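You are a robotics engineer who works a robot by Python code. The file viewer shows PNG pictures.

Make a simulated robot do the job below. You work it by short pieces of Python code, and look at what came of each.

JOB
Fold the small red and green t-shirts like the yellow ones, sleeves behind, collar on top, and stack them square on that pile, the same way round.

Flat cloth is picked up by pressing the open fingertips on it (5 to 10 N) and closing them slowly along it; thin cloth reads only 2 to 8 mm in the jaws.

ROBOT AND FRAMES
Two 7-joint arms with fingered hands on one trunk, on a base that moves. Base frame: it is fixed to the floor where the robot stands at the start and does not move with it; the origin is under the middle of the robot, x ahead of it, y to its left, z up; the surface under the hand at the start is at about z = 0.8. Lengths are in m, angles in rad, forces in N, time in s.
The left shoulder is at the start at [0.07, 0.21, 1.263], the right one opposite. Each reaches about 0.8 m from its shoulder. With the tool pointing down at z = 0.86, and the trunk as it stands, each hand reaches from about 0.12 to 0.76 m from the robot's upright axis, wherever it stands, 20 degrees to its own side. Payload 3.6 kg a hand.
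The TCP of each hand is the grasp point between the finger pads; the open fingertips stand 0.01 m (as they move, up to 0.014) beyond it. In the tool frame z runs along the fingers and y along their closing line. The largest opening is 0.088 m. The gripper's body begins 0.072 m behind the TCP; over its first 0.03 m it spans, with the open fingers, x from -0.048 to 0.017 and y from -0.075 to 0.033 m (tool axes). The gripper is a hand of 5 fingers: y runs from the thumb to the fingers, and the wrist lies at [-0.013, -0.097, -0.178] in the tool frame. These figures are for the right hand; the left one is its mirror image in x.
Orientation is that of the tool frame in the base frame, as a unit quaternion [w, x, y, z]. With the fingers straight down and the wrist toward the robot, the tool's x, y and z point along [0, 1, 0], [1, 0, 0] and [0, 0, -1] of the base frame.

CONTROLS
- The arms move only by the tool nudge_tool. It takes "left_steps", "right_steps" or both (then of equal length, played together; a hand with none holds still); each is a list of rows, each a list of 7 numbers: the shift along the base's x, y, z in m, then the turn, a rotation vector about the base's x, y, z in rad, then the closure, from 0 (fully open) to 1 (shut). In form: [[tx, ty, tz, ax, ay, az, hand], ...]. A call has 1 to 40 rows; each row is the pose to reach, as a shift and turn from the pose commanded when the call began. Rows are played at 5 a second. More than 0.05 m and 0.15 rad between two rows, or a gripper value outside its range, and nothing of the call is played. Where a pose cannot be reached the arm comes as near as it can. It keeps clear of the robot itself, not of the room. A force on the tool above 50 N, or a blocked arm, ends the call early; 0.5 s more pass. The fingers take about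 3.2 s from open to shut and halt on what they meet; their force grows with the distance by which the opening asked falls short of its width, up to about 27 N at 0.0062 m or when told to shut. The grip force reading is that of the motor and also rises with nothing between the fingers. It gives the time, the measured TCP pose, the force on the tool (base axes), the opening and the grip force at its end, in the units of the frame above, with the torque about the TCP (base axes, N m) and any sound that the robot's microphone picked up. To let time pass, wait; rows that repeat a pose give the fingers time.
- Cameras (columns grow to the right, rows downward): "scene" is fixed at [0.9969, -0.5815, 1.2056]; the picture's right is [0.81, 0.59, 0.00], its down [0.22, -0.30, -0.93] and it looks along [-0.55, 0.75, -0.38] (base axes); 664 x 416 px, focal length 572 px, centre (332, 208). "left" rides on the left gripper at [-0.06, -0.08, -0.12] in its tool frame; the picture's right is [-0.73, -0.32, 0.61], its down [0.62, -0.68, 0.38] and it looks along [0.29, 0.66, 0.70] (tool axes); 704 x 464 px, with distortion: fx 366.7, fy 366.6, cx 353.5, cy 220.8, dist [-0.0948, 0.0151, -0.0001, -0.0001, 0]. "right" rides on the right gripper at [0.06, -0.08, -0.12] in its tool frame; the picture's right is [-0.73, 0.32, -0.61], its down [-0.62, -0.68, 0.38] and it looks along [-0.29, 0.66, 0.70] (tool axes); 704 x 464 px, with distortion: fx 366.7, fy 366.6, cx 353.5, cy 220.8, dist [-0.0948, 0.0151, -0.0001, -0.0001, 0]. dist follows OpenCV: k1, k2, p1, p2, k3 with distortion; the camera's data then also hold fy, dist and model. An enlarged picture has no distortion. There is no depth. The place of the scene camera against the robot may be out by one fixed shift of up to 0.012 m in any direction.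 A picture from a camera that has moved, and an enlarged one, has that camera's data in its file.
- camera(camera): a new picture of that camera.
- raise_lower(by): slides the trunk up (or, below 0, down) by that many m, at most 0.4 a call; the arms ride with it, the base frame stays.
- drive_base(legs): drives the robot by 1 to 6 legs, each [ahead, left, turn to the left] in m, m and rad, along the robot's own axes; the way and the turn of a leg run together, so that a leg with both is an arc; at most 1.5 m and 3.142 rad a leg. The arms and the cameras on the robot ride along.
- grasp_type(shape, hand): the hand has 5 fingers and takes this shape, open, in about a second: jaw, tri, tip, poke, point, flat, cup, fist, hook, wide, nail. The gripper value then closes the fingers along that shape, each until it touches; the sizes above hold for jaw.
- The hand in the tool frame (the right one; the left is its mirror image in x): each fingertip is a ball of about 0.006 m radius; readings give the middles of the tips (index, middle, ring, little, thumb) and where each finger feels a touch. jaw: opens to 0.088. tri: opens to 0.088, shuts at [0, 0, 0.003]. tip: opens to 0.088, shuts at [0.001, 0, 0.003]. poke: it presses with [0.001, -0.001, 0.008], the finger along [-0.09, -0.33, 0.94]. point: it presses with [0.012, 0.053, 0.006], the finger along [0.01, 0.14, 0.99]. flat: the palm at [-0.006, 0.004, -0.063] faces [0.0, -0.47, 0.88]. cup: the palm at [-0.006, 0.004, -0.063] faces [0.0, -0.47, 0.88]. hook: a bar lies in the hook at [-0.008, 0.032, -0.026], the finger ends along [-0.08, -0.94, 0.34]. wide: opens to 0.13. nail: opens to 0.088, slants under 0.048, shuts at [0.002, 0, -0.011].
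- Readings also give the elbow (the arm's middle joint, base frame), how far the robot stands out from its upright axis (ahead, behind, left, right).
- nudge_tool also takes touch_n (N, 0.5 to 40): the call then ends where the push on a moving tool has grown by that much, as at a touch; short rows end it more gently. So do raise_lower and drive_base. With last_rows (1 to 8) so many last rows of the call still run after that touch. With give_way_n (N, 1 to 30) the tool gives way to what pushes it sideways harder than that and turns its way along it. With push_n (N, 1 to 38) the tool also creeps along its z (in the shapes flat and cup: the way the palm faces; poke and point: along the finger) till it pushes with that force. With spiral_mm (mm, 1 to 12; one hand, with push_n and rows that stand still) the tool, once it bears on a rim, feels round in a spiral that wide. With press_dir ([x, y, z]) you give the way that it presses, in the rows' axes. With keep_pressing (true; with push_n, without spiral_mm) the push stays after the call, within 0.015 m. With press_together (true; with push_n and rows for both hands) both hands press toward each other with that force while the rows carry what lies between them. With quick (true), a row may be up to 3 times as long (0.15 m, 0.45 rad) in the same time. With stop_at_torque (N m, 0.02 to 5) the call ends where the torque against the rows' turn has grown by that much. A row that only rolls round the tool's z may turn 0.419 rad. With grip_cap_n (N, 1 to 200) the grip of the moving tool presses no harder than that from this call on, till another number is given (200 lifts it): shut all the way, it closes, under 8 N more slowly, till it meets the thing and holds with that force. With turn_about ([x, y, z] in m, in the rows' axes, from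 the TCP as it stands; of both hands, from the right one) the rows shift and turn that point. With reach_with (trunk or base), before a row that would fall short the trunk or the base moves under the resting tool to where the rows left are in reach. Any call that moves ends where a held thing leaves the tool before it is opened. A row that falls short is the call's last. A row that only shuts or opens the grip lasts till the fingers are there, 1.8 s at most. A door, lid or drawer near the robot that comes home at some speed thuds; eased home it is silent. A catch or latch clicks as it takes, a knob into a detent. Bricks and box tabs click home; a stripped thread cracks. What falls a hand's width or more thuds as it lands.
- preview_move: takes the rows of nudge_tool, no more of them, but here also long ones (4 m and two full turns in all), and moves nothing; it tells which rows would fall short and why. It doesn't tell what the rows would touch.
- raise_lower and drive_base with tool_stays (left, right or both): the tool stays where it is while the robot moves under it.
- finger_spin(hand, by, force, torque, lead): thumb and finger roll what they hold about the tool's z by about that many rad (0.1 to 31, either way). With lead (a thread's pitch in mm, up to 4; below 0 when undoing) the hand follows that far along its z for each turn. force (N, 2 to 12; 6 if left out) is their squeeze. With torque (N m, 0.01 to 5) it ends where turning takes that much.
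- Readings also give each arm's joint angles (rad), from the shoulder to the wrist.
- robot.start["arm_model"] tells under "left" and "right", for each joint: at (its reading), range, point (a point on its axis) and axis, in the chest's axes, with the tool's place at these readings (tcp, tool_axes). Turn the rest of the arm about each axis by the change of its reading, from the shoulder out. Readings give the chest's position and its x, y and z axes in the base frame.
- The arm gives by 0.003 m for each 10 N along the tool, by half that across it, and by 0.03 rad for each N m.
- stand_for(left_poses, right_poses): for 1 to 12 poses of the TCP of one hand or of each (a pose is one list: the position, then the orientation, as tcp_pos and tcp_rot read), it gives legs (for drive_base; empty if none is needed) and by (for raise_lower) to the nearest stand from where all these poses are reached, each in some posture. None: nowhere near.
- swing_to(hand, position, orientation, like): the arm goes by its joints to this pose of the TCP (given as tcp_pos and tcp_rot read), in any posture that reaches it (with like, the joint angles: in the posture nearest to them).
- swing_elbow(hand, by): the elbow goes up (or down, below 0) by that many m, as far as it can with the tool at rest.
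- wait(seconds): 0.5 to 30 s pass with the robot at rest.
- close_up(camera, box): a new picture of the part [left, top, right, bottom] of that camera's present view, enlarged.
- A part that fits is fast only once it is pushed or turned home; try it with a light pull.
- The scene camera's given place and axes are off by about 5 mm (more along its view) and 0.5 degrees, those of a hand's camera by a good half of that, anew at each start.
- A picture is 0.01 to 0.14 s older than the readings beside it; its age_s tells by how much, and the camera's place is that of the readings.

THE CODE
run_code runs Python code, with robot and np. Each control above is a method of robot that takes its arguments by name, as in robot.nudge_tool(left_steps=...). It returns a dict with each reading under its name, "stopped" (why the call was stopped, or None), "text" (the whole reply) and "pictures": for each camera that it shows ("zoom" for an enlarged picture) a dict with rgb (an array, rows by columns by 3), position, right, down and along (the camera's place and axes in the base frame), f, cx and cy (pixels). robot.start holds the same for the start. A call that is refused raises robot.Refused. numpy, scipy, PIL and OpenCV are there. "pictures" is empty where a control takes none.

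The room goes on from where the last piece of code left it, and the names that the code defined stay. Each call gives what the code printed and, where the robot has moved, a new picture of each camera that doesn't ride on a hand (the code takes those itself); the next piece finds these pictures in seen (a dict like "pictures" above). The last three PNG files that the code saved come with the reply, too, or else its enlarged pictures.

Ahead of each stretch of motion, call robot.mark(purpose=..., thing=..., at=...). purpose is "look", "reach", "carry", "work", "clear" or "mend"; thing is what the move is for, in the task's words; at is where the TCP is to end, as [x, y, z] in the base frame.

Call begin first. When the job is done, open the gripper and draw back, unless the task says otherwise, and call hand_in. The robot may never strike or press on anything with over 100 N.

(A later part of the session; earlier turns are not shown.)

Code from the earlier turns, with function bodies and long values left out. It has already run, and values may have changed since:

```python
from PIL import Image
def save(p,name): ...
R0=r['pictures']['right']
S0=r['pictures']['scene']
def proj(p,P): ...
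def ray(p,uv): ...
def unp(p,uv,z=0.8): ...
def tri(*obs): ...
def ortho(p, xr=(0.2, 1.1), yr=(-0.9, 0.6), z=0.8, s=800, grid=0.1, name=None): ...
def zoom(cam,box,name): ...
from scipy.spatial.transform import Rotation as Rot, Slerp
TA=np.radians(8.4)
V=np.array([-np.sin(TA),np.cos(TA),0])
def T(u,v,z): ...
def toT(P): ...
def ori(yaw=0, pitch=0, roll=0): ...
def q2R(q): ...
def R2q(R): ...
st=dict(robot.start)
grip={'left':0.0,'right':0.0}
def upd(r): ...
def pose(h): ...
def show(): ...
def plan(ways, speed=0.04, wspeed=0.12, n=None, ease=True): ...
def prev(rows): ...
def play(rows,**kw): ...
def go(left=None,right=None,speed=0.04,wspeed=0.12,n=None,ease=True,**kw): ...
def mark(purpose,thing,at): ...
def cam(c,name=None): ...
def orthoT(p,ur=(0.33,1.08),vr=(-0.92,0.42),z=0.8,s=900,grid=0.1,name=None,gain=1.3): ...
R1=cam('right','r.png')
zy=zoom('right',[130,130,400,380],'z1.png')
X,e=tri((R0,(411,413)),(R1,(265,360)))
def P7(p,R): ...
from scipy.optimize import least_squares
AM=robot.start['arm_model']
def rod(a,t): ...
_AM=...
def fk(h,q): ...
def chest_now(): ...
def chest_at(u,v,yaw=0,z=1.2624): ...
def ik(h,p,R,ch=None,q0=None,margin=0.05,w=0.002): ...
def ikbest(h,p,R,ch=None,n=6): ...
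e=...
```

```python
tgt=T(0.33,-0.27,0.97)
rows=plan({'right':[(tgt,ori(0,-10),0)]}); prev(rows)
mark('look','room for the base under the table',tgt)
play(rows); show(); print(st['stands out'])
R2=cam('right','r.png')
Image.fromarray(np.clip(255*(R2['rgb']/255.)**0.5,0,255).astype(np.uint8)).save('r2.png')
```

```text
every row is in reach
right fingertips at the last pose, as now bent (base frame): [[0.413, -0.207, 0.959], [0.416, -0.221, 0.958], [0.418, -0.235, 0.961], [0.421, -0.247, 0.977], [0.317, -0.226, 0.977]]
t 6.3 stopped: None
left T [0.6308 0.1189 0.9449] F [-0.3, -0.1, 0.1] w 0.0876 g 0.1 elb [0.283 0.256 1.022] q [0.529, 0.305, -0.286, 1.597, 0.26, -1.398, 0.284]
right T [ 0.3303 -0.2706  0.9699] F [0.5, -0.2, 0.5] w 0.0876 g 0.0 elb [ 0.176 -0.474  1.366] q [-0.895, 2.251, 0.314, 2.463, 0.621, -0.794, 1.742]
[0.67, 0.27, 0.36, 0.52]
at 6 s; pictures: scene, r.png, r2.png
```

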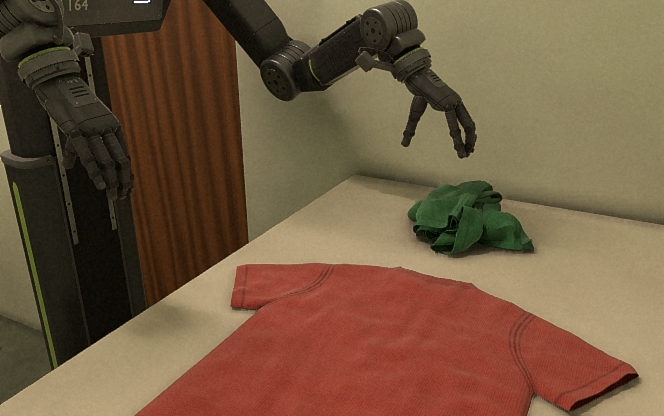

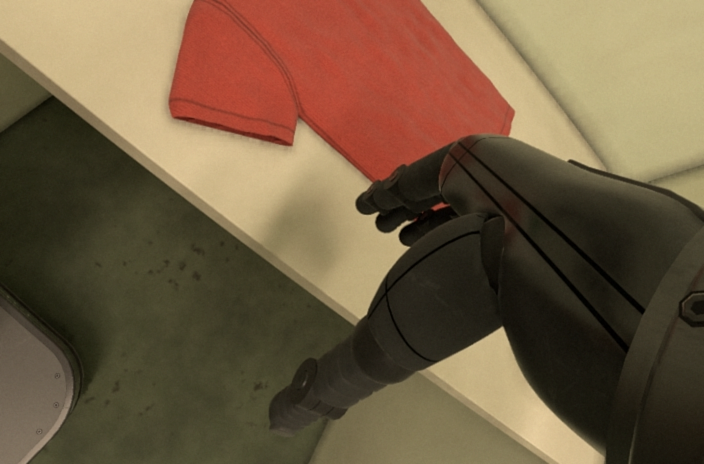

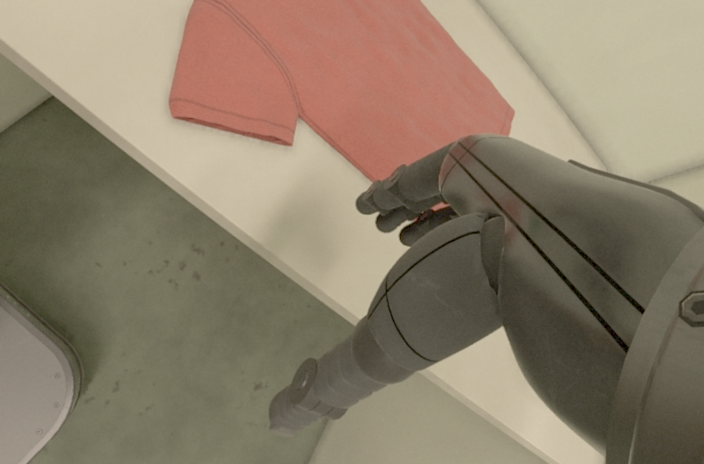

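```python
def base_T():
    x,y,h=st['robot x, y, heading']; t=toT([x,y,0]); return t[0],t[1],np.degrees(h-TA)
def leg_to(u,v,yaw=0):
    x,y,h=st['robot x, y, heading'];d=T(u,v,0)[:2]-[x,y];th=TA+np.radians(yaw)-h
    d=np.array([[np.cos(h),np.sin(h)],[-np.sin(h),np.cos(h)]])@d
    if abs(th)>1e-4:
        A=np.array([[np.sin(th),-(1-np.cos(th))],[1-np.cos(th),np.sin(th)]])/th;d=np.linalg.solve(A,d)
    return [float(d[0]),float(d[1]),float(th)]
print(toT(unp(R2,[(75,400),(60,340),(0,290)],0.2)))
d=ray(S0,[(95,234),(22,185),(135,200)]);o=np.array(S0['position']);print(o+d[0]*(-o[1]/d[0,1]))
leg=leg_to(0.12,-0.245);print(leg)
c,C=chest_now();c2,C2=chest_at(0.12,-0.245)
mark('reach','red t-shirt',C2@C.T@(pose('right')[0]-c)+c2)
r=upd(robot.drive_base(legs=[leg]));show();print(base_T(),st['stands out'])
L1=cam('left','l.png');R3=cam('right','r.png')
```

```text
[[ 0.1330045  -0.22120769  0.2       ]
 [ 0.20829678 -0.12880098  0.2       ]
 [ 0.22577121  0.01453823  0.2       ]]
[-0.04388232  0.          0.70795797]
[0.1370019869964934, -0.2372640852990709, 0.1446076571675237]
t 8.9 stopped: None
left T [ 0.7244 -0.0347  0.945 ] F [-0.3, -0.3, 0.3] w 0.0876 g 0.0 elb [0.361 0.051 1.022] q [0.527, 0.305, -0.286, 1.599, 0.26, -1.398, 0.284]
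right T [ 0.4841 -0.4633  0.9696] F [0.1, -0.6, 0.0] w 0.0876 g 0.0 elb [ 0.361 -0.687  1.366] q [-0.899, 2.253, 0.318, 2.461, 0.62, -0.796, 1.744]
(np.float64(0.117059894586011), np.float64(-0.24229977523619783), np.float64(0.19436692696234742)) [0.67, 0.27, 0.36, 0.52]
at 9 s; pictures: scene, l.png, r.png
```

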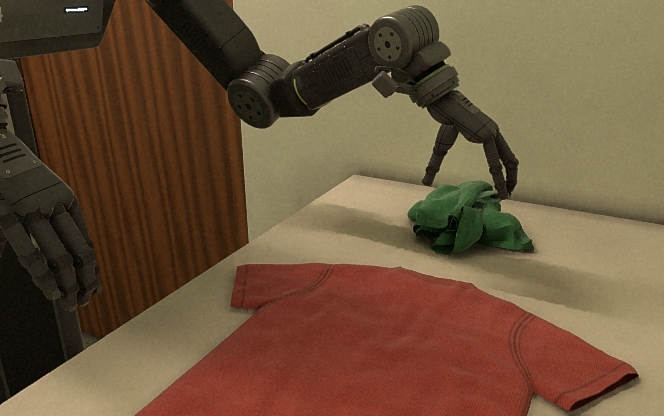

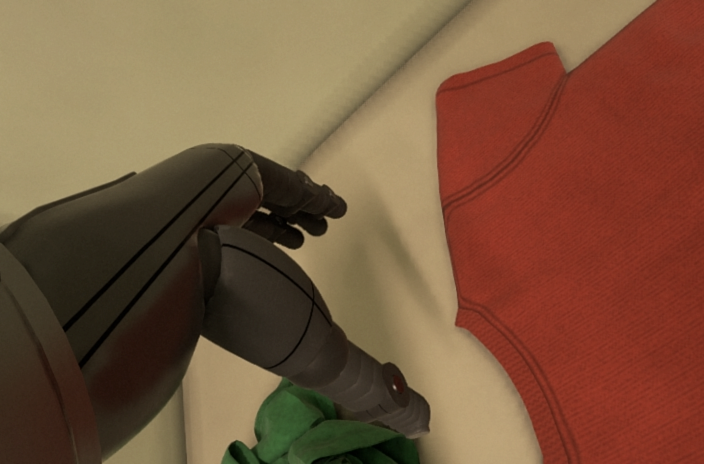

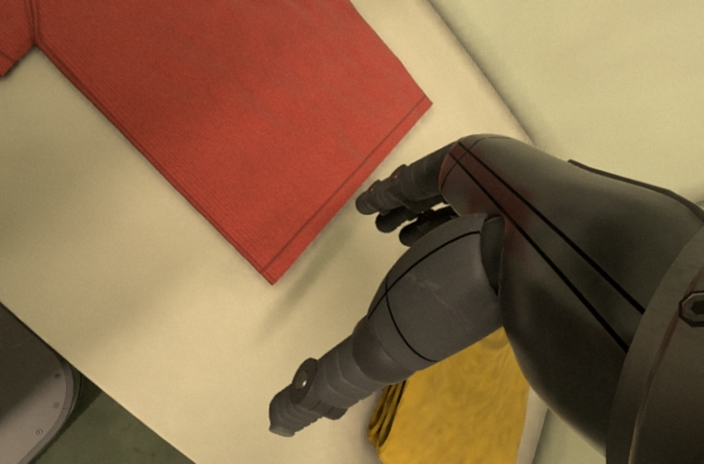

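```python
np.set_printoptions(precision=4,suppress=True,linewidth=160)
print('R3',toT(unp(R3,[(273,286),(432,102),(36,45)],0.804)))
print('R2',toT(unp(R2,[(171,116),(292,145),(301,117)],0.804)))
print('L1',toT(unp(L1,[(441,84),(552,42),(568,73),(456,325),(444,210)],0.804)))
print('S0',toT(unp(S0,[(237,266),(231,308),(258,310),(638,376),(398,267),(475,285)],0.804)))
def chain(h,rows,ch=None,q=None,p0=None,R0=None,verbose=True):
    if p0 is None: p0,R0=pose(h)
    q=np.array(st[h+'_joint angles'] if q is None else q);out=[]
    for r in rows:
        q,e,J=ik(h,p0+r[:3],Rot.from_rotvec(r[3:6])*R0,ch,q,margin=0.02);out.append((e,q,toT(J[3])))
    if verbose: print(h,'maxerr %.4f'%max(o[0] for o in out),'q',q,'elb',out[-1][2],'elb v range',min(o[2][1] for o in out),max(o[2][1] for o in out))
    return out
rows=plan({'left':[(T(0.47,-0.115,0.84),ori(0),0.5)],'right':[(T(0.533,-0.435,0.84),ori(85),0.5)]})
prev(rows);chain('left',rows['left']);chain('right',rows['right']);
a=np.array(orthoT(L1,z=0.804,vr=(-0.6,0.2),s=1100));b=np.array(orthoT(R3,z=0.804,vr=(-0.6,0.2),s=1100));c=np.array(orthoT(R2,z=0.804,vr=(-0.6,0.2),s=1100))
red=lambda im:(im[...,0].astype(int)>1.8*im[...,1].astype(int))&(im[...,0]>60)
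m=c.copy();m[red(b)]=b[red(b)];m[red(a)]=a[red(a)];Image.fromarray(m).save('m.png')
```

```text
R3 [[ 0.5206 -0.4722  0.804 ]
 [ 0.8603 -0.4715  0.804 ]
 [ 0.5212 -0.21    0.804 ]]
R2 [[ 0.4306 -0.131   0.804 ]
 [ 0.4897 -0.2244  0.804 ]
 [ 0.5238 -0.2137  0.804 ]]
L1 [[ 0.9557 -0.1404  0.804 ]
 [ 0.8965 -0.2308  0.804 ]
 [ 0.8578 -0.2146  0.804 ]
 [ 0.7421 -0.0237  0.804 ]
 [ 0.8299 -0.0657  0.804 ]]
S0 [[ 0.4196 -0.1152  0.804 ]
 [ 0.4833 -0.2139  0.804 ]
 [ 0.5173 -0.2014  0.804 ]
 [ 0.9577 -0.118   0.804 ]
 [ 0.6338 -0.0054  0.804 ]
 [ 0.7495 -0.0049  0.804 ]]
right hand would fall short: row 10, 11, 12, 13, 14 (row 10: joint 1, 2 at its end (1 is at the shoulder); short by 0.014 m and 0.122 rad; another posture of the arm reaches the last pose; with reach_with the robot looks for a place from which the rows are in reach)
left fingertips at the last pose, as now bent (base frame): [[0.53, -0.043, 0.839], [0.529, -0.029, 0.838], [0.527, -0.015, 0.841], [0.523, -0.003, 0.857], [0.432, -0.052, 0.839]]
right fingertips at the last pose, as now bent (base frame): [[0.583, -0.304, 0.838], [0.597, -0.302, 0.837], [0.611, -0.301, 0.84], [0.624, -0.303, 0.856], [0.594, -0.403, 0.839]]
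left maxerr 0.0000 q [-0.1838  0.4882 -0.6077  2.2326 -0.1677 -1.3152  0.7889] elb [0.1604 0.0958 0.9845] elb v range 0.0525814433555278 0.09725061654053813
right maxerr 0.0630 q [-1.1319  2.5456  0.1405  2.0155 -1.7909 -0.2343  2.982 ] elb [ 0.4312 -0.6229  1.3462] elb v range -0.6863507033959136 -0.6227614074399168
at 9 s; pictures: scene, m.png
```

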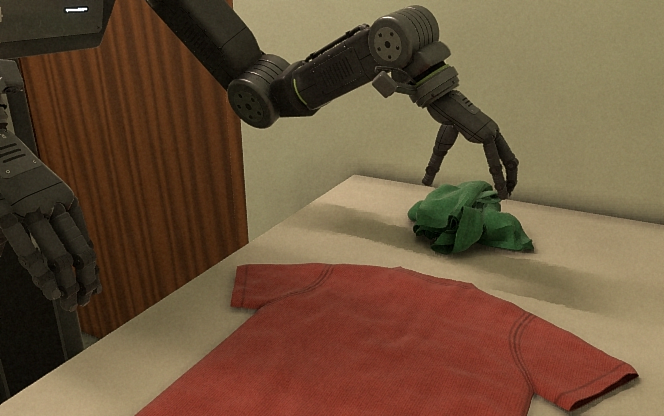

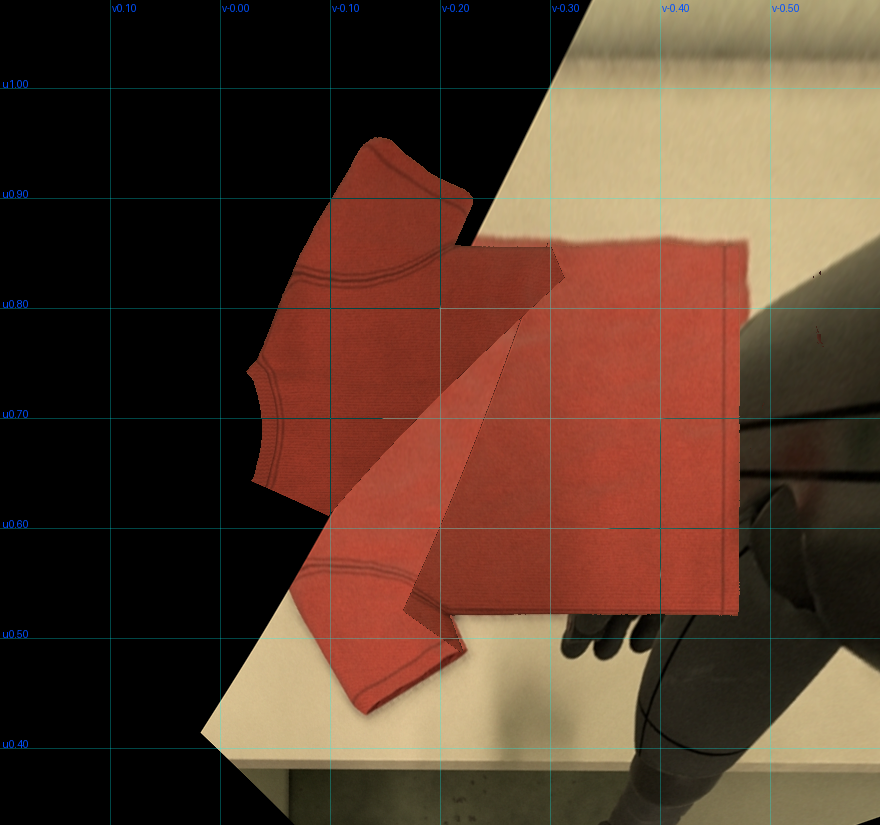

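```python
def lean(R,a,ax=None): return Rot.from_rotvec((V if ax is None else ax)*np.radians(a))*R
def sols(h,p,R,ch=None,n=25):
    rs=np.random.RandomState(1);rg=_AM[h][5];o=[]
    for i in range(n):
        q,e,J=ik(h,p,R,ch,rs.uniform(rg[:,0],rg[:,1])*0.8,w=0.0005)
        if e<1e-3: o.append((np.minimum(q-rg[:,0],rg[:,1]-q).min(),q,toT(J[3])))
    o.sort(key=lambda x:-x[0]);return o
for R,p in((ori(85),T(0.533,-0.435,0.805)),(lean(ori(85),50),T(0.665,-0.435,0.84)),(ori(-70),T(0.533,-0.435,0.805)),(ori(60),T(0.533,-0.435,0.805))):
    print('--')
    for m,q,e in sols('right',p,R,n=14)[:8]: print('%.2f'%m,np.round(q,2),np.round(e,2))
```

```text
--
0.67 [ 0.74  0.95 -1.35  1.62  1.7  -0.75 -1.15] [ 0.33 -0.69  1.12]
0.47 [ 0.46  0.87 -0.95  1.62 -1.62  0.94  2.  ] [ 0.3  -0.67  1.08]
0.39 [ 0.37  0.82 -0.8   1.62  1.45 -1.02 -1.15] [ 0.29 -0.66  1.06]
0.39 [ 0.37  0.82 -0.79  1.62 -1.7   1.03  1.99] [ 0.29 -0.66  1.06]
0.29 [ 1.38  0.84 -2.27  1.62 -0.71  0.36  1.61] [ 0.4  -0.67  1.2 ]
0.29 [ 0.28  0.75 -0.64  1.62 -1.78  1.12  1.97] [ 0.28 -0.65  1.04]
0.22 [ 0.23  0.69 -0.53  1.62 -1.84  1.2   1.95] [ 0.27 -0.64  1.03]
0.21 [ 1.43  0.81 -2.36  1.62 -0.56  0.34  1.5 ] [ 0.41 -0.66  1.21]
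--
--
--
0.74 [ 0.57  1.   -1.22  1.78  1.22 -0.56 -0.43] [ 0.3  -0.7   1.11]
0.59 [ 0.2   0.85 -0.7   1.78  1.13 -0.82 -0.6 ] [ 0.25 -0.67  1.06]
0.52 [ 1.19  0.98 -2.04  1.78  1.18 -0.23 -0.1 ] [ 0.36 -0.69  1.18]
0.49 [ 0.12  0.76 -0.54  1.78 -2.05  0.92  2.48] [ 0.24 -0.66  1.04]
0.48 [ 0.17  0.82 -0.64  1.78 -2.02  0.86  2.52] [ 0.25 -0.67  1.05]
0.45 [ 0.22  0.86 -0.73  1.78 -2.    0.81  2.55] [ 0.26 -0.67  1.06]
0.26 [-0.01  0.52 -0.24  1.78 -2.18  1.15  2.32] [ 0.21 -0.6   0.99]
0.19 [ 1.42  0.88 -2.37  1.78 -2.55  0.08 -2.5 ] [ 0.39 -0.68  1.21]
at 9 s; pictures: none, as the robot has not moved
```

```python
def path_ik(h,poses,ch,q):
    res=[]
    for (pa,Ra),(pb,Rb) in zip([poses[0]]+poses[:-1],poses):
        sl=Slerp([0,1],Rot.concatenate([Ra,Rb]))
        for s in (0.33,0.66,1):
            q,e,J=ik(h,pa+(pb-pa)*s,sl(s),ch,q,margin=0.03)
        rg=_AM[h][5]
        print(h,np.round(toT(pb),3),'err %.4f'%e,'marg %.2f'%np.minimum(q-rg[:,0],rg[:,1]-q).min(),np.round(q,2),np.round(toT(J[3]),2))
    return q
for cz in (1.2624,):
    ch=chest_at(0.23,-0.245,0,cz)
    qr=path_ik('right',[(T(0.533,-0.435,0.90),ori(80)),(T(0.533,-0.435,0.805),ori(80)),(T(0.60,-0.435,0.87),lean(ori(80),20)),(T(0.665,-0.435,0.835),lean(ori(80),40))],ch,[0.5,0.9,-1.0,1.9,1.5,-0.9,-1.1])
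    ql=path_ik('left',[(T(0.6,-0.07,0.92),ori(0)),(T(0.47,-0.125,0.805),ori(-20)),(T(0.60,-0.125,0.92),lean(ori(-20),15)),(T(0.71,-0.125,0.835),lean(ori(-20),30))],ch,st['left_joint angles'])
ch=chest_at(0.23,-0.245,0,1.16)
path_ik('right',[(T(0.848,-0.435,0.805),ori(80)),(T(0.715,-0.435,0.84),lean(ori(80),-40))],ch,qr)
path_ik('left',[(T(0.90,-0.125,0.805),ori(0)),(T(0.67,-0.125,0.84),lean(ori(0),-30))],ch,ql)
ch=chest_at(0.23,-0.245)
q1,_,_=ik('right',T(0.533,-0.435,0.90),ori(80),ch,[0.5,0.9,-1.0,1.9,1.5,-0.9,-1.1]);q0=np.array(st['right_joint angles'])
for s in np.linspace(0,1,9):
    a,B,J,_=fk('right',q0+(q1-q0)*s);print(np.round(toT(ch[1]@a+ch[0]),2),np.round(toT(ch[1]@J[3]+ch[0]),2),np.round(toT(ch[1]@J[5]+ch[0]),2))
```

```text
right [ 0.533 -0.435  0.9  ] err 0.0000 marg 0.25 [ 0.36  1.3  -0.98  2.27  1.36 -0.74 -0.66] [ 0.35 -0.74  1.17]
right [ 0.533 -0.435  0.805] err 0.0000 marg 0.51 [ 0.28  1.13 -1.07  2.    1.31 -0.63 -0.83] [ 0.35 -0.72  1.12]
right [ 0.6   -0.435  0.87 ] err 0.0000 marg 0.24 [ 0.6   0.96 -1.01  1.74  1.69 -1.18 -0.8 ] [ 0.42 -0.69  1.11]
right [ 0.665 -0.435  0.835] err 0.0001 marg 0.03 [ 1.05  0.57 -1.64  0.89  2.24 -1.38 -1.09] [ 0.53 -0.6   1.13]
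left [ 0.6  -0.07  0.92] err 0.0000 marg 0.03 [ 0.72  1.06 -1.38  2.42  0.25 -1.38  1.43] [0.42 0.22 1.14]
left [ 0.47  -0.125  0.805] err 0.0000 marg 0.21 [ 0.41  0.94 -1.69  2.3  -0.34 -1.18  1.43] [0.37 0.2  1.07]
left [ 0.6   -0.125  0.92 ] err 0.0000 marg 0.17 [ 0.92  0.93 -1.41  2.26  0.74 -1.24  1.05] [0.46 0.19 1.14]
left [ 0.71  -0.125  0.835] err 0.0000 marg 0.29 [ 0.95  0.6  -1.39  1.44  1.16 -1.13  0.54] [0.52 0.11 1.11]
right [ 0.848 -0.435  0.805] err 0.0000 marg 0.33 [ 1.24  0.49 -1.53  0.72  2.13 -1.09 -1.41] [ 0.57 -0.57  1.07]
right [ 0.715 -0.435  0.84 ] err 0.0001 marg 0.47 [ 0.75  1.19 -1.27  2.04  0.85 -0.32 -0.58] [ 0.4  -0.73  1.06]
left [ 0.9   -0.125  0.805] err 0.0000 marg 0.46 [ 1.12  0.37 -1.36  1.08  0.69 -0.96  0.89] [0.57 0.05 1.04]
left [ 0.67  -0.125  0.84 ] err 0.0000 marg 0.03 [ 0.52  0.81 -1.32  2.28 -0.47 -1.38  1.47] [0.42 0.17 0.96]
[ 0.59 -0.46  0.97] [ 0.47 -0.69  1.37] [ 0.53 -0.48  1.16]
[ 0.59 -0.52  0.97] [ 0.43 -0.71  1.37] [ 0.53 -0.52  1.17]
[ 0.58 -0.56  0.97] [ 0.39 -0.73  1.36] [ 0.53 -0.55  1.17]
[ 0.56 -0.58  0.96] [ 0.36 -0.75  1.34] [ 0.52 -0.58  1.16]
[ 0.54 -0.58  0.94] [ 0.34 -0.76  1.31] [ 0.51 -0.59  1.15]
[ 0.53 -0.56  0.93] [ 0.32 -0.76  1.27] [ 0.51 -0.59  1.13]
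[ 0.53 -0.53  0.91] [ 0.32 -0.76  1.24] [ 0.51 -0.58  1.11]
[ 0.53 -0.48  0.9 ] [ 0.33 -0.75  1.2 ] [ 0.52 -0.56  1.09]
[ 0.53 -0.44  0.9 ] [ 0.35 -0.74  1.17] [ 0.53 -0.53  1.08]
at 9 s; pictures: none, as the robot has not moved
```

```python
def swing(h,p,R,like=None):
    kw={} if like is None else {'like':[float(x) for x in like]}
    return upd(robot.swing_to(hand=h,position=[float(x) for x in p],orientation=R2q(R),**kw))
mark('reach','red t-shirt',T(0.533,-0.435,0.89))
r=upd(robot.drive_base(legs=[leg_to(0.23,-0.245)]));print(base_T())
r=swing('right',T(0.533,-0.435,0.89),ori(80),q1);show()
rows=plan({'left':[(T(0.60,-0.09,0.92),ori(-10),0.2),(T(0.472,-0.135,0.86),ori(-20),0.45)]});prev(rows)
R4=cam('right','r.png')
```

```text
(np.float64(0.23230702848256313), np.float64(-0.2449640065756633), np.float64(-0.32129508865539397))
t 13.3 stopped: None
left T [ 0.8392 -0.0406  0.945 ] F [0.1, -0.2, 0.4] w 0.0876 g 0.0 elb [0.476 0.047 1.023] q [0.531, 0.305, -0.288, 1.593, 0.26, -1.396, 0.286]
right T [ 0.5333 -0.4356  0.8903] F [0.1, 0.2, 0.0] w 0.0876 g 0.1 elb [ 0.35  -0.745  1.165] q [0.335, 1.285, -0.984, 2.264, 1.319, -0.735, -0.646]
left hand would fall short: row 10, 11 (row 10: joint 4 at its end (1 is at the shoulder); short by 0.021 m and 0.017 rad; another posture of the arm reaches the last pose; with reach_with the robot looks for a place from which the rows are in reach)
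left fingertips at the last pose, as now bent (base frame): [[0.532, -0.079, 0.859], [0.536, -0.065, 0.858], [0.539, -0.052, 0.861], [0.54, -0.039, 0.877], [0.437, -0.054, 0.86]]
at 13 s; pictures: scene, r.png
```

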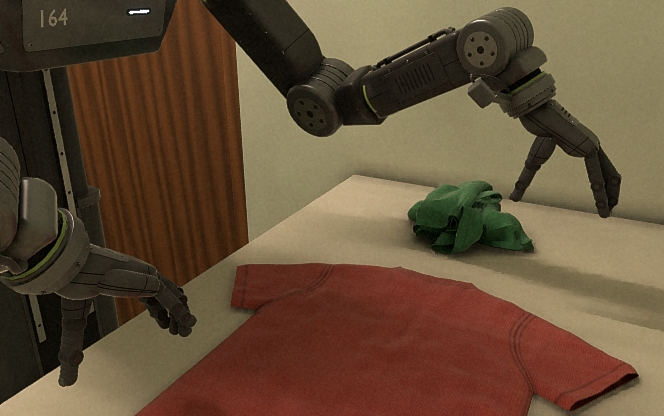

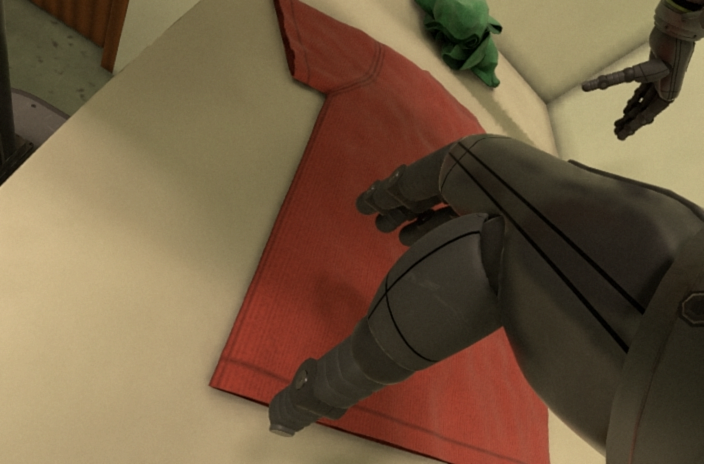

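```python
print(toT(unp(R4,[(209,386),(326,95),(294,80)],0.804)))
r=upd(robot.grasp_type(shape='tip',hand='right'));print(st['right_fingertips'],st['right_width'])
for yaw in (0,-10,-20):
    rows=plan({'left':[(T(0.62,-0.09,0.90),ori(yaw/2),0.25),(T(0.478,-0.135,0.826),ori(yaw),0.5)],'right':[(T(0.533,-0.437,0.86),None,0.25),(T(0.532,-0.439,0.826),ori(82),0.5)]})
    r=prev(rows)
    if 'every row' in r['text']: break
else: raise SystemExit
print(yaw)
mark('reach','red t-shirt',T(0.478,-0.135,0.81))
play(rows);show();print(st['left_fingertips'],st['right_fingertips'])
cam('left','l.png');cam('right','r.png');
```

```text
[[ 0.5193 -0.4749  0.804 ]
 [ 0.5186 -0.2137  0.804 ]
 [ 0.4864 -0.2252  0.804 ]]
[[0.0011, 0.0495, 0.0024], [-0.0069, -0.0024, -0.0382], [-0.0218, -0.0063, -0.0422], [-0.0307, -0.0076, -0.0464], [-0.0005, -0.0492, 0.0017]] 0.0876
left hand would fall short: row 10, 11, 12, 13 (row 10: joint 3, 6 at its end (1 is at the shoulder); short by 0.024 m and 0.017 rad; another posture of the arm reaches the last pose; with reach_with the robot looks for a place from which the rows are in reach)
left fingertips at the last pose, as now bent (base frame): [[0.541, -0.061, 0.825], [0.54, -0.047, 0.824], [0.538, -0.033, 0.827], [0.534, -0.021, 0.843], [0.442, -0.07, 0.826]]
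right fingertips at the last pose, as now bent (base frame): [[0.588, -0.307, 0.824], [0.597, -0.359, 0.864], [0.611, -0.362, 0.868], [0.621, -0.362, 0.873], [0.59, -0.406, 0.825]]
every row is in reach
left fingertips at the last pose, as now bent (base frame): [[0.54, -0.07, 0.825], [0.542, -0.056, 0.824], [0.542, -0.042, 0.827], [0.54, -0.029, 0.843], [0.441, -0.062, 0.826]]
right fingertips at the last pose, as now bent (base frame): [[0.588, -0.307, 0.824], [0.597, -0.359, 0.864], [0.611, -0.362, 0.868], [0.621, -0.362, 0.873], [0.59, -0.406, 0.825]]
-10
t 17.4 stopped: None
left T [ 0.4775 -0.1353  0.8259] F [-0.2, 0.0, 0.0] w 0.0426 g 0.0 elb [0.251 0.154 1.026] q [-0.288, 0.745, -0.929, 2.368, -0.382, -1.229, 1.035]
right T [ 0.5316 -0.4386  0.8256] F [-0.2, 0.0, -0.1] w 0.0432 g 0.0 elb [ 0.352 -0.731  1.13 ] q [0.283, 1.173, -1.047, 2.072, 1.33, -0.674, -0.827]
[[-0.0055, 0.0268, 0.0029], [0.0091, 0.028, 0.0031], [0.0231, 0.0289, 0.001], [0.0362, 0.0298, -0.0109], [0.0001, -0.0276, 0.0025]] [[-0.0002, 0.0283, 0.0037], [-0.0074, -0.0036, -0.0387], [-0.0216, -0.0058, -0.0464], [-0.0307, -0.0067, -0.0513], [0.0008, -0.029, 0.0037]]
at 17 s; pictures: scene, l.png, r.png
```

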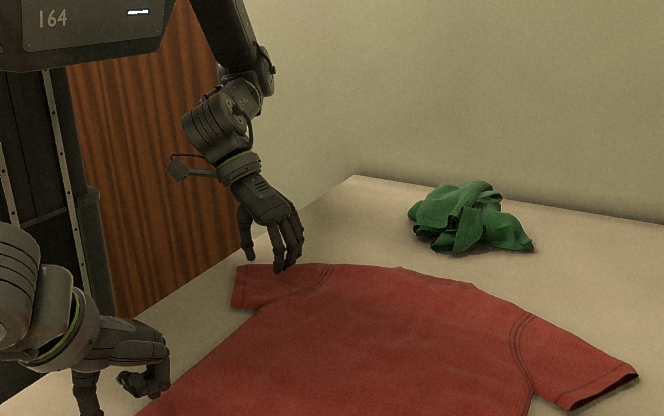

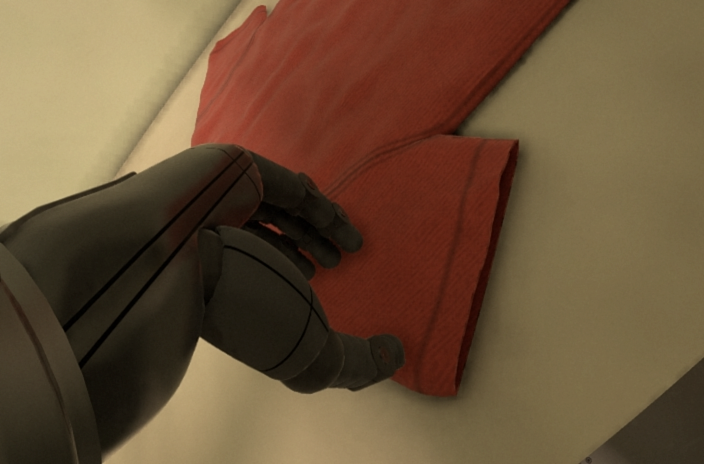

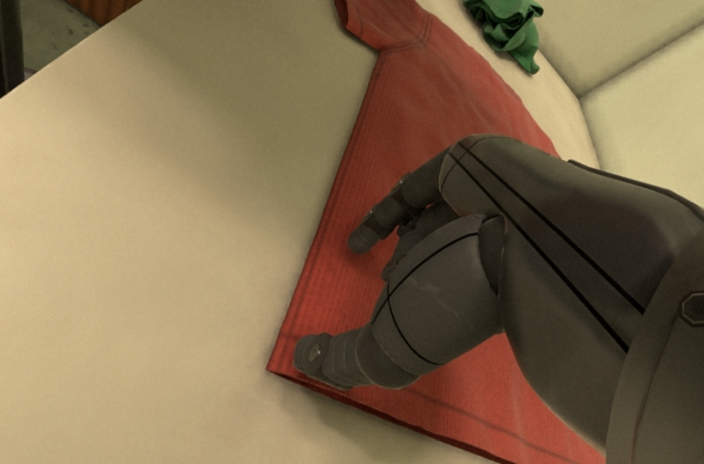

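```python
def pinch(shifts,dz=None,push=7,nclose=9,npress=4,**kw):
    # shifts: {hand: shift during closing}; dz: {hand: first descent}
    rows={}
    for h,s in shifts.items():
        g0=grip[h];d=np.array([0,0,-(dz or {}).get(h,0)]);rr=[]
        for i in range(npress): rr.append(list(d*min(1,(i+1)/2))+[0,0,0,g0])
        for i in range(nclose):
            f=(i+1)/nclose; rr.append(list(d+np.array(s)*f)+[0,0,0,g0+(1-g0)*f])
        rr.append(rr[-1]);rows[h]=np.array(rr)
    return play(rows,push_n=push,**kw)
mark('work','red t-shirt',T(0.495,-0.138,0.81))
r=pinch({'left':pose('left')[1].apply([0,0.018,0]),'right':pose('right')[1].apply([0,0.02,0])},dz={'left':0.012,'right':0.012},npress=6)
print(r['text'])
cam('left','l.png');cam('right','r.png');
```

```text
time_s: 21.2
left_tcp_pos: [0.5096, -0.0645, 0.8107]
left_tcp_rot: [0.002, 0.716, 0.698, 0.001]
left_ft_force: [-2.5, -0.6, 8.8]
left_torque: [-0.02, -0.12, 0.0]
left_width: 0.0069
left_grip_force: 26.8
left_shape: jaw
left_fingertips: [[-0.0043, 0.0113, 0.0033], [0.0096, 0.0075, 0.0027], [0.0229, 0.005, 0.0001], [0.036, 0.0058, -0.0105], [-0.0006, -0.0002, -0.0006]]
left_joint angles: [-0.248, 0.712, -0.913, 2.29, -0.349, -1.182, 1.023]
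left_elbow: [0.235, 0.183, 1.019]
right_tcp_pos: [0.5895, -0.3353, 0.8094]
right_tcp_rot: [-0.001, -0.006, 1.0, 0.002]
right_ft_force: [-0.4, -1.1, 6.3]
right_torque: [0.07, -0.03, -0.04]
right_width: 0.0066
right_grip_force: 27.4
right_shape: tip
right_fingertips: [[0.0012, 0.0046, 0.002], [-0.0066, -0.0022, -0.0501], [-0.021, -0.0044, -0.0559], [-0.031, -0.0039, -0.0584], [0.0003, -0.0059, 0.0007]]
right_joint angles: [0.286, 1.084, -1.065, 2.026, 1.255, -0.691, -0.794]
right_elbow: [0.46, -0.657, 1.107]
left joints allow a turn about the tool's z of: [4.887, -0.873]
right joints allow a turn about the tool's z of: [2.269, -3.491]
trunk travel left (down, up): [-0.799, 0.141]
robot x, y, heading: [0.2657, -0.2084, 0.141]
stands out: [0.36, 0.27, 0.47, 0.54]
chest position: [0.2644, -0.2112, 1.2625]
chest axes: [[0.99, 0.1414, 0.0005], [-0.1414, 0.99, 0.0005], [-0.0004, -0.0006, 1.0]]
at 21 s; pictures: scene, l.png, r.png
```

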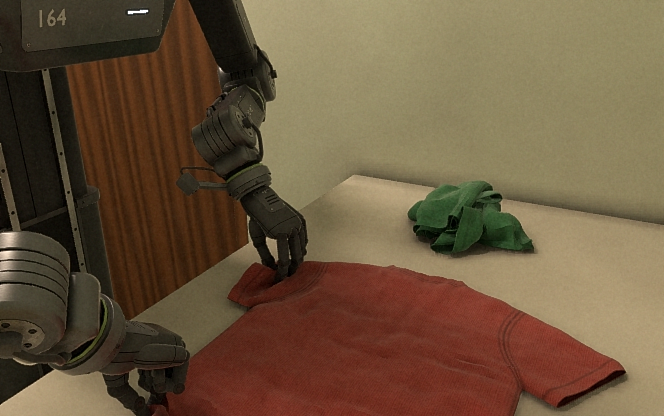

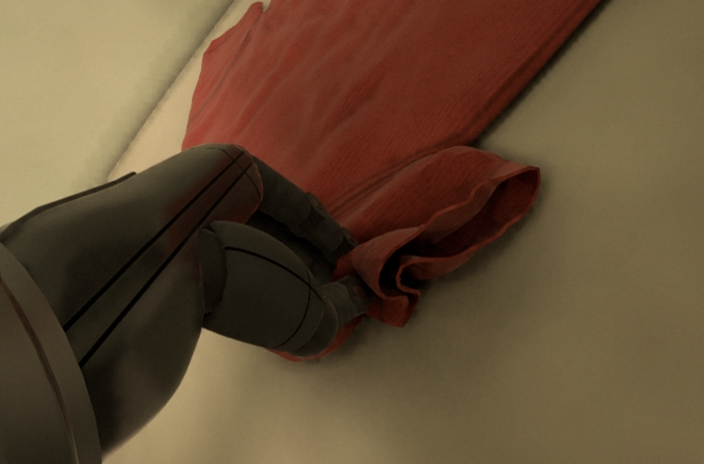

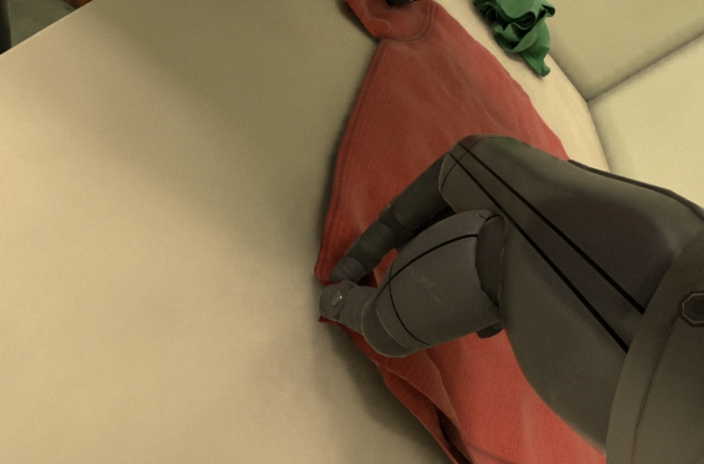

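```python
# calibrate the scene camera on points measured by the hand cameras
pts=[((231,308),T(0.4875,-0.2245,0.804)),((258,310),T(0.5205,-0.2125,0.803)),((237,266),T(0.427,-0.129,0.805)),((398,267),T(0.637,-0.022,0.806)),((475,285),T(0.742,-0.0237,0.806)),((355,175),T(0.386,0.362,0.80)),((532,393),T(0.8578,-0.2146,0.803)),((0,404),None)]
pts=[p for p in pts if p[1] is not None and p[0]!=(355,175)]
def corr(p,x):
    q=dict(p);Rr=Rot.from_rotvec(x[3:]);q['position']=np.array(p['position'])+x[:3]
    for k in('right','down','along'): q[k]=Rr.apply(p[k])
    return q
s=least_squares(lambda x:np.r_[np.concatenate([proj(corr(S0,x),P)-uv for uv,P in pts])/2,x[:3]/0.008,x[3:]/0.009],np.zeros(6));SX=s.x;print(SX,s.fun[:-6]*2)
def scene(name=None): return corr(cam('scene',name),SX)
S=scene();Lc=cam('left');Rc=cam('right')
orthoT(S,z=0.804,vr=(-0.6,0.2),s=1100,name='os.png',grid=0.05);orthoT(Rc,z=0.804,vr=(-0.6,0.2),s=1100,name='or.png',grid=0.05);orthoT(Lc,z=0.804,vr=(-0.6,0.2),s=1100,name='ol.png',grid=0.05);show()
```

```text
[-0.0029 -0.0005 -0.0091 -0.0012  0.0031  0.0013] [ 0.6343 -0.166   0.3521  0.4924  1.2389 -0.0539  1.6015 -0.8264 -4.3981 -1.6859  0.3264  2.102 ]
t 21.2 stopped: None
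left T [ 0.4947 -0.1383  0.8107] F [-2.5, -0.6, 8.8] w 0.0069 g 26.8 elb [0.259 0.147 1.019] q [-0.248, 0.712, -0.913, 2.29, -0.349, -1.182, 1.023]
right T [ 0.5342 -0.4178  0.8094] F [-0.4, -1.1, 6.3] w 0.0066 g 27.4 elb [ 0.359 -0.717  1.107] q [0.286, 1.084, -1.065, 2.026, 1.255, -0.691, -0.794]
at 25 s; pictures: os.png, or.png, ol.png
```

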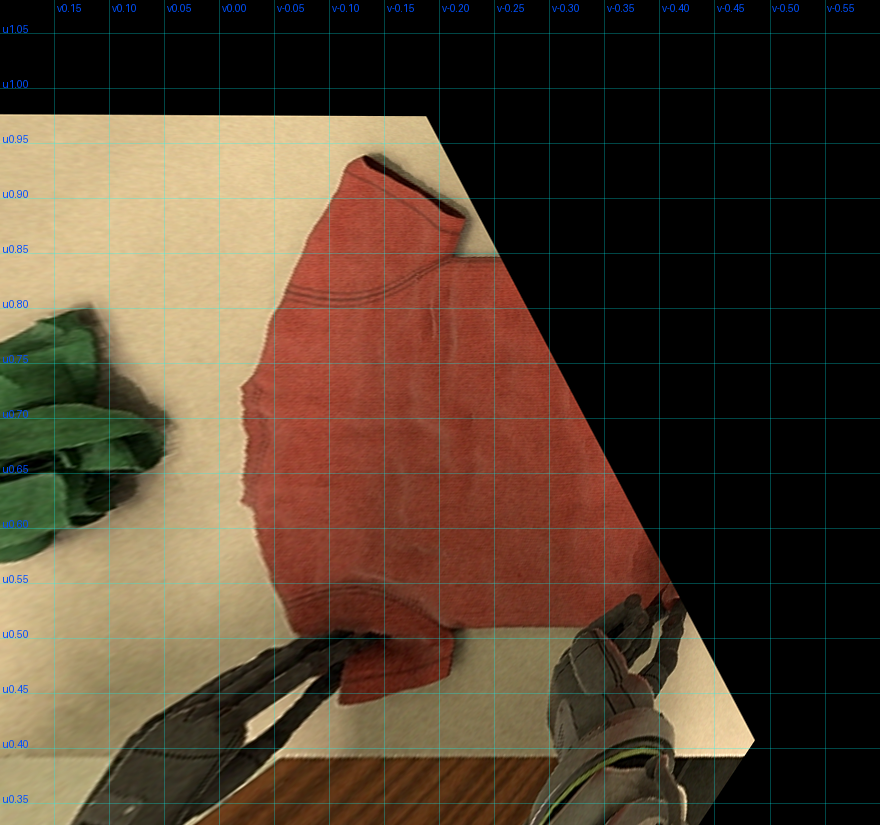

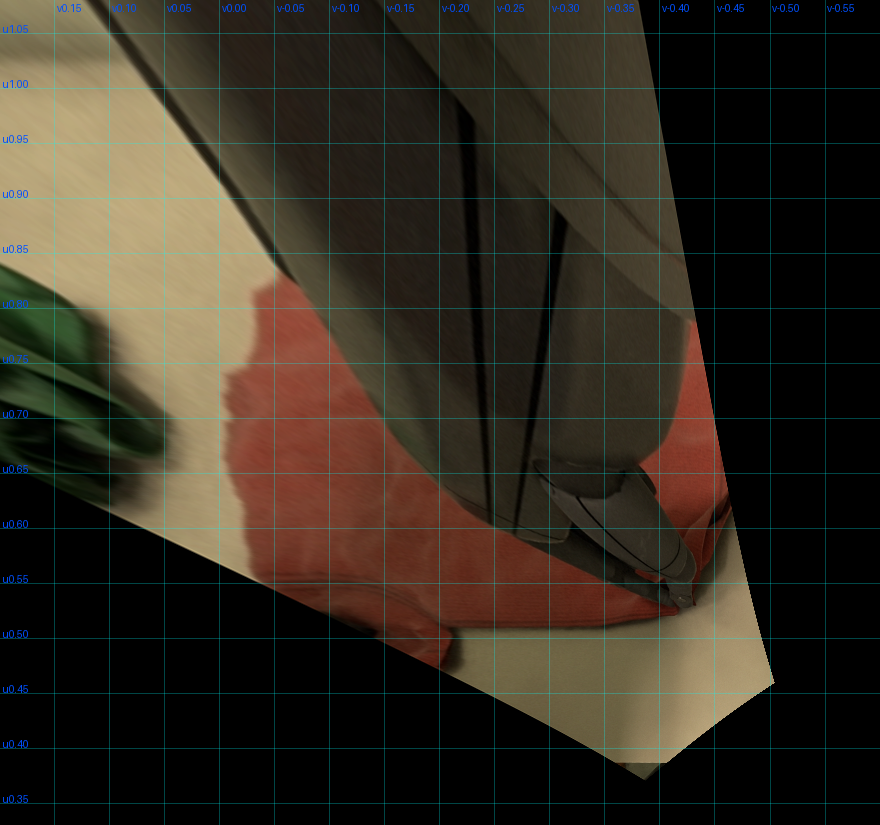

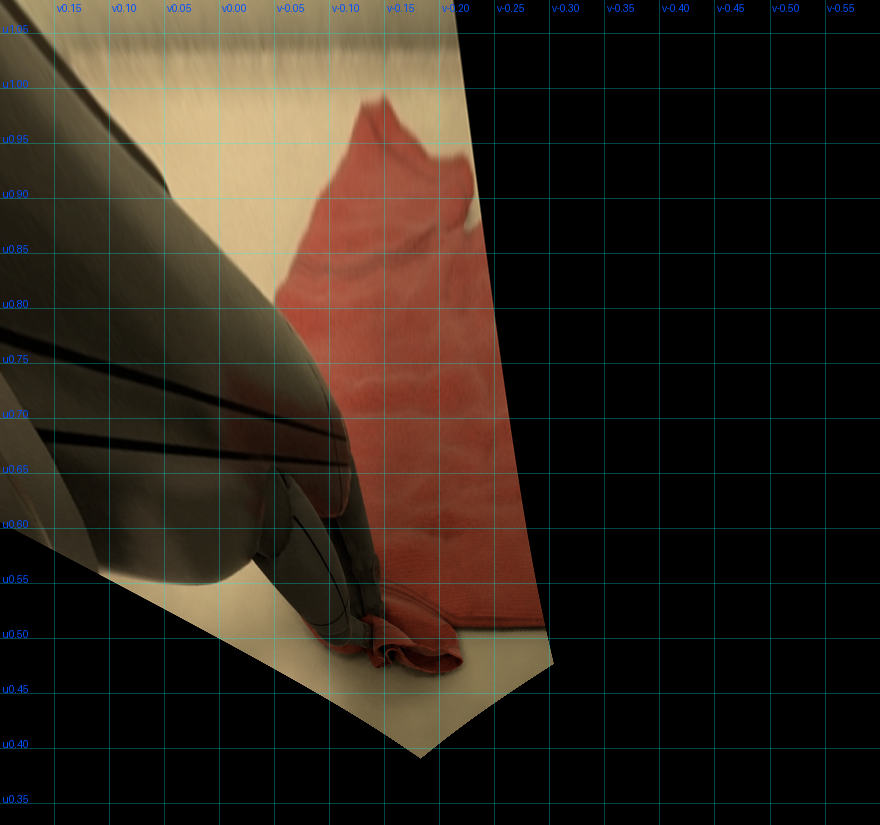

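```python
RL=pose('left')[1];RR=pose('right')[1]
wl=[(T(0.520,-0.138,0.855),lean(RL,5),1),(T(0.588,-0.138,0.898),lean(RL,15),1),(T(0.648,-0.138,0.872),lean(RL,25),1),(T(0.678,-0.138,0.836),lean(RL,30),1)]
wr=[(T(0.548,-0.418,0.842),lean(RR,7),1),(T(0.592,-0.418,0.870),lean(RR,20),1),(T(0.632,-0.418,0.853),lean(RR,32),1),(T(0.650,-0.418,0.832),lean(RR,38),1)]
rows=plan({'left':wl,'right':wr},speed=0.018);print(len(rows['left']))
r=prev(rows)
if 'every row' in r['text']:
    mark('work','red t-shirt',wl[-1][0]);r=play(rows);show()
    cam('left','l.png');cam('right','r.png');S=scene();orthoT(S,z=0.808,vr=(-0.6,0.2),s=1100,name='os.png',grid=0.05)
```

```text
17
every row is in reach
left fingertips at the last pose, as now bent (base frame): [[0.697, -0.044, 0.825], [0.694, -0.028, 0.828], [0.693, -0.014, 0.829], [0.699, 0.0, 0.836], [0.691, -0.039, 0.834]]
right fingertips at the last pose, as now bent (base frame): [[0.702, -0.314, 0.828], [0.74, -0.317, 0.864], [0.755, -0.319, 0.86], [0.765, -0.318, 0.857], [0.704, -0.325, 0.829]]
t 33.1 stopped: None
left T [ 0.6783 -0.1371  0.8321] F [-0.9, -0.2, 0.3] w 0.0018 g 27.4 elb [0.529 0.122 1.128] q [1.03, 0.642, -1.571, 1.642, 1.045, -1.141, 0.946]
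right T [ 0.6508 -0.4185  0.8289] F [0.1, -0.7, -0.5] w 0.003 g 27.0 elb [ 0.509 -0.611  1.097] q [0.873, 0.609, -1.309, 1.068, 1.96, -1.401, -0.986]
at 34 s; pictures: scene, l.png, r.png, os.png
```

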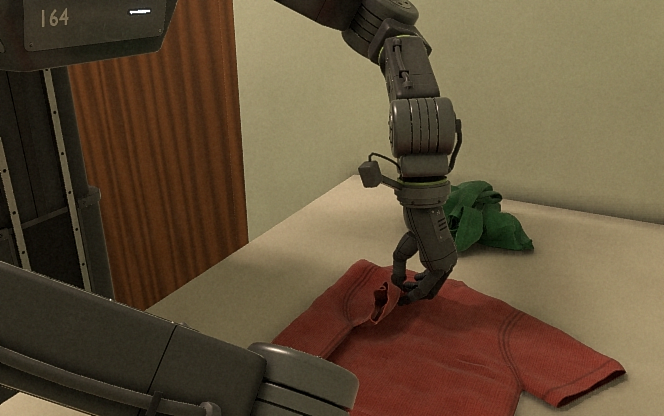

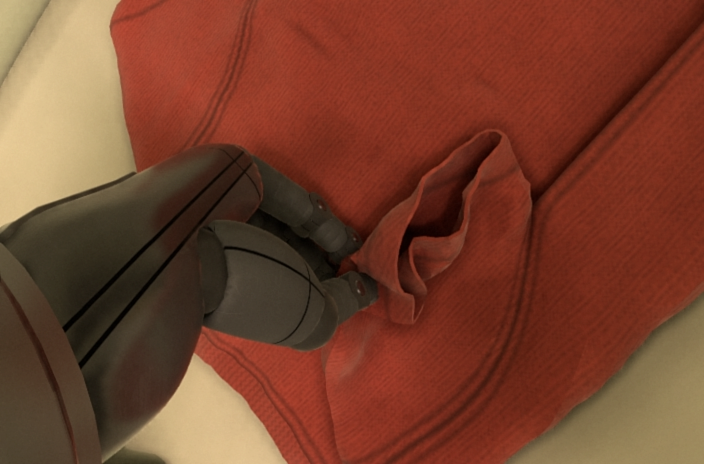

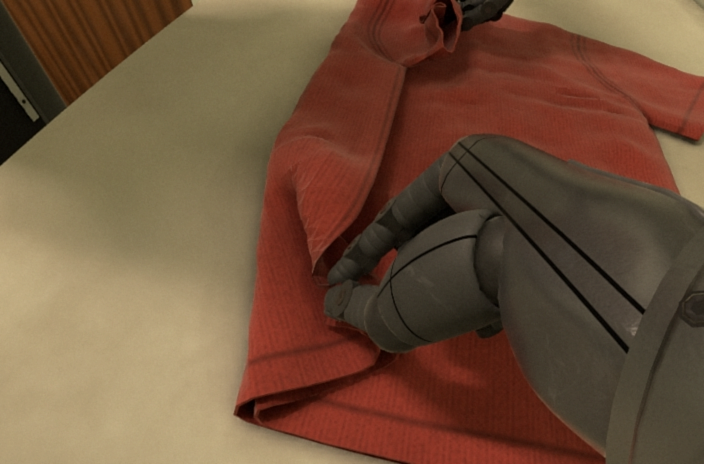

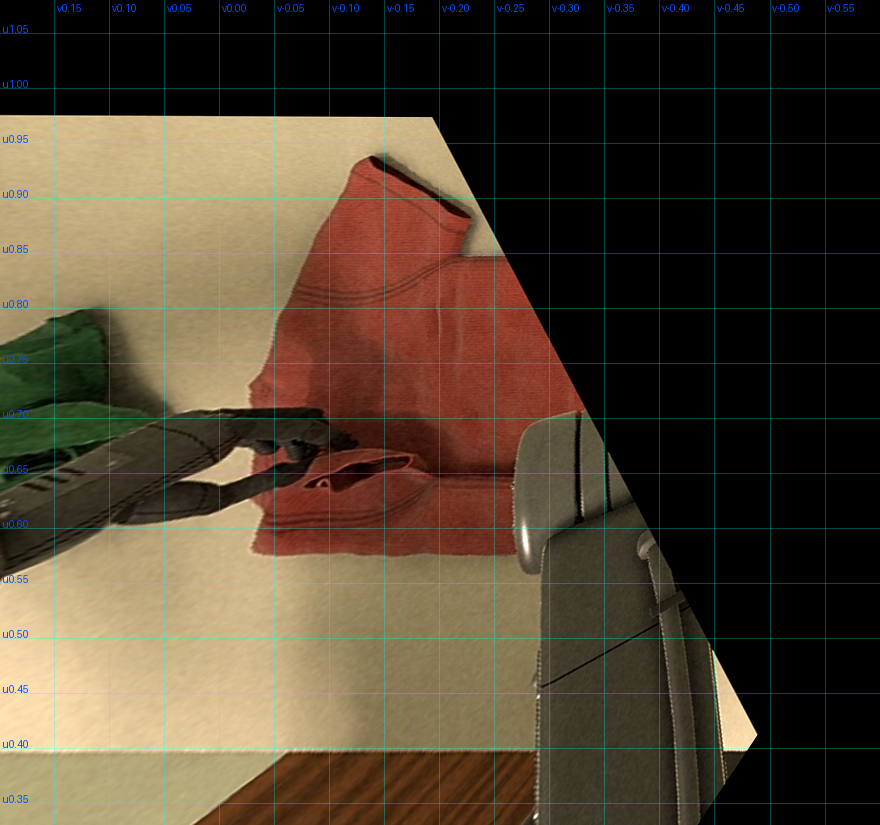

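```python
Rc=cam('right');Lc=cam('left')
print(toT(unp(Rc,[(235,413),(250,330),(268,175),(320,75),(600,458),(406,67),(370,200),(660,145)],0.806)))
print(toT(unp(Lc,[(530,446),(700,293),(533,203),(700,27),(110,25)],0.808)))
```

```text
[[ 0.6175 -0.4711  0.806 ]
 [ 0.6104 -0.4361  0.806 ]
 [ 0.5827 -0.339   0.806 ]
 [ 0.5815 -0.2158  0.806 ]
 [ 0.7634 -0.4581  0.806 ]
 [ 0.6505 -0.185   0.806 ]
 [ 0.649  -0.3454  0.806 ]
 [ 0.8502 -0.2412  0.806 ]]
[[ 0.5795 -0.1349  0.808 ]
 [ 0.5795 -0.2296  0.808 ]
 [ 0.6521 -0.2127  0.808 ]
 [ 0.6509 -0.3148  0.808 ]
 [ 0.938  -0.1285  0.808 ]]
at 37 s; pictures: none, as the robot has not moved
```

```python
mark('work','red t-shirt',T(0.703,-0.135,0.83))
go(left=[(T(0.703,-0.135,0.828),None,1)],right=[(T(0.657,-0.426,0.826),None,1)],speed=0.01)
mark('clear','red t-shirt',T(0.76,-0.135,0.90))
RL2=pose('left')[1];RR2=pose('right')[1]
rows=plan({'left':[(T(0.712,-0.135,0.830),None,0.55),(T(0.735,-0.135,0.85),None,0.5),(T(0.76,-0.135,0.90),ori(-10),0.5)],'right':[(T(0.658,-0.438,0.828),None,0.55),(T(0.675,-0.44,0.85),None,0.5),(T(0.72,-0.44,0.90),ori(75),0.5)]},speed=0.02)
def pre(rows,first,n):
    return {h:np.r_[np.array([np.array(first[h])*np.r_[[ (i+1)/n]*6,0]+np.r_[[0]*6,grip[h]+(first[h][6]-grip[h])*(i+1)/n] for i in range(n)]),v] for h,v in rows.items()}
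def release(ways,shift,g=0.55,n=7,**kw):
    # open over n rows while shifting, then follow the ways
    keep={h:(st[h+'_tcp_pos'],grip[h]) for h in ways}
    for h in ways: st[h+'_tcp_pos']=list(np.array(keep[h][0])+shift[h]);grip[h]=g
    rows=plan(ways,**kw)
    for h in ways:
        st[h+'_tcp_pos'],grip[h]=keep[h];rows[h][:,:3]+=shift[h]
    return pre(rows,{h:list(shift[h])+[0,0,0,g] for h in ways},n)
rows=release({'left':[(T(0.74,-0.135,0.85),None,0.5),(T(0.77,-0.135,0.91),ori(-10),0.5)],'right':[(T(0.675,-0.44,0.85),None,0.5),(T(0.72,-0.44,0.91),ori(70),0.5)]},{'left':T(0.016,0,0.002),'right':T(0.002,-0.016,0.002)},speed=0.025)
r=prev(rows)
play(rows);show()
Lc=cam('left','l.png');Rc=cam('right','r.png');S=scene();orthoT(S,z=0.808,vr=(-0.6,0.2),s=1100,name='os.png',grid=0.05)
```

```text
every row is in reach
left fingertips at the last pose, as now bent (base frame): [[0.792, -0.027, 0.906], [0.787, -0.013, 0.908], [0.784, 0.001, 0.91], [0.786, 0.014, 0.92], [0.781, -0.024, 0.91]]
right fingertips at the last pose, as now bent (base frame): [[0.775, -0.325, 0.908], [0.783, -0.333, 0.96], [0.796, -0.338, 0.965], [0.806, -0.34, 0.969], [0.777, -0.335, 0.909]]
t 42.0 stopped: None
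left T [ 0.7703 -0.1354  0.91  ] F [-0.2, -0.1, 0.4] w 0.0423 g 0.1 elb [0.527 0.14  1.148] q [1.091, 0.712, -1.511, 1.806, 0.565, -1.075, 1.145]
right T [ 0.7197 -0.4398  0.9098] F [0.5, -0.2, -0.7] w 0.0438 g 0.1 elb [ 0.482 -0.699  1.201] q [1.271, 0.99, -1.719, 1.696, 1.801, -0.661, -0.757]
at 42 s; pictures: scene, l.png, r.png, os.png
```

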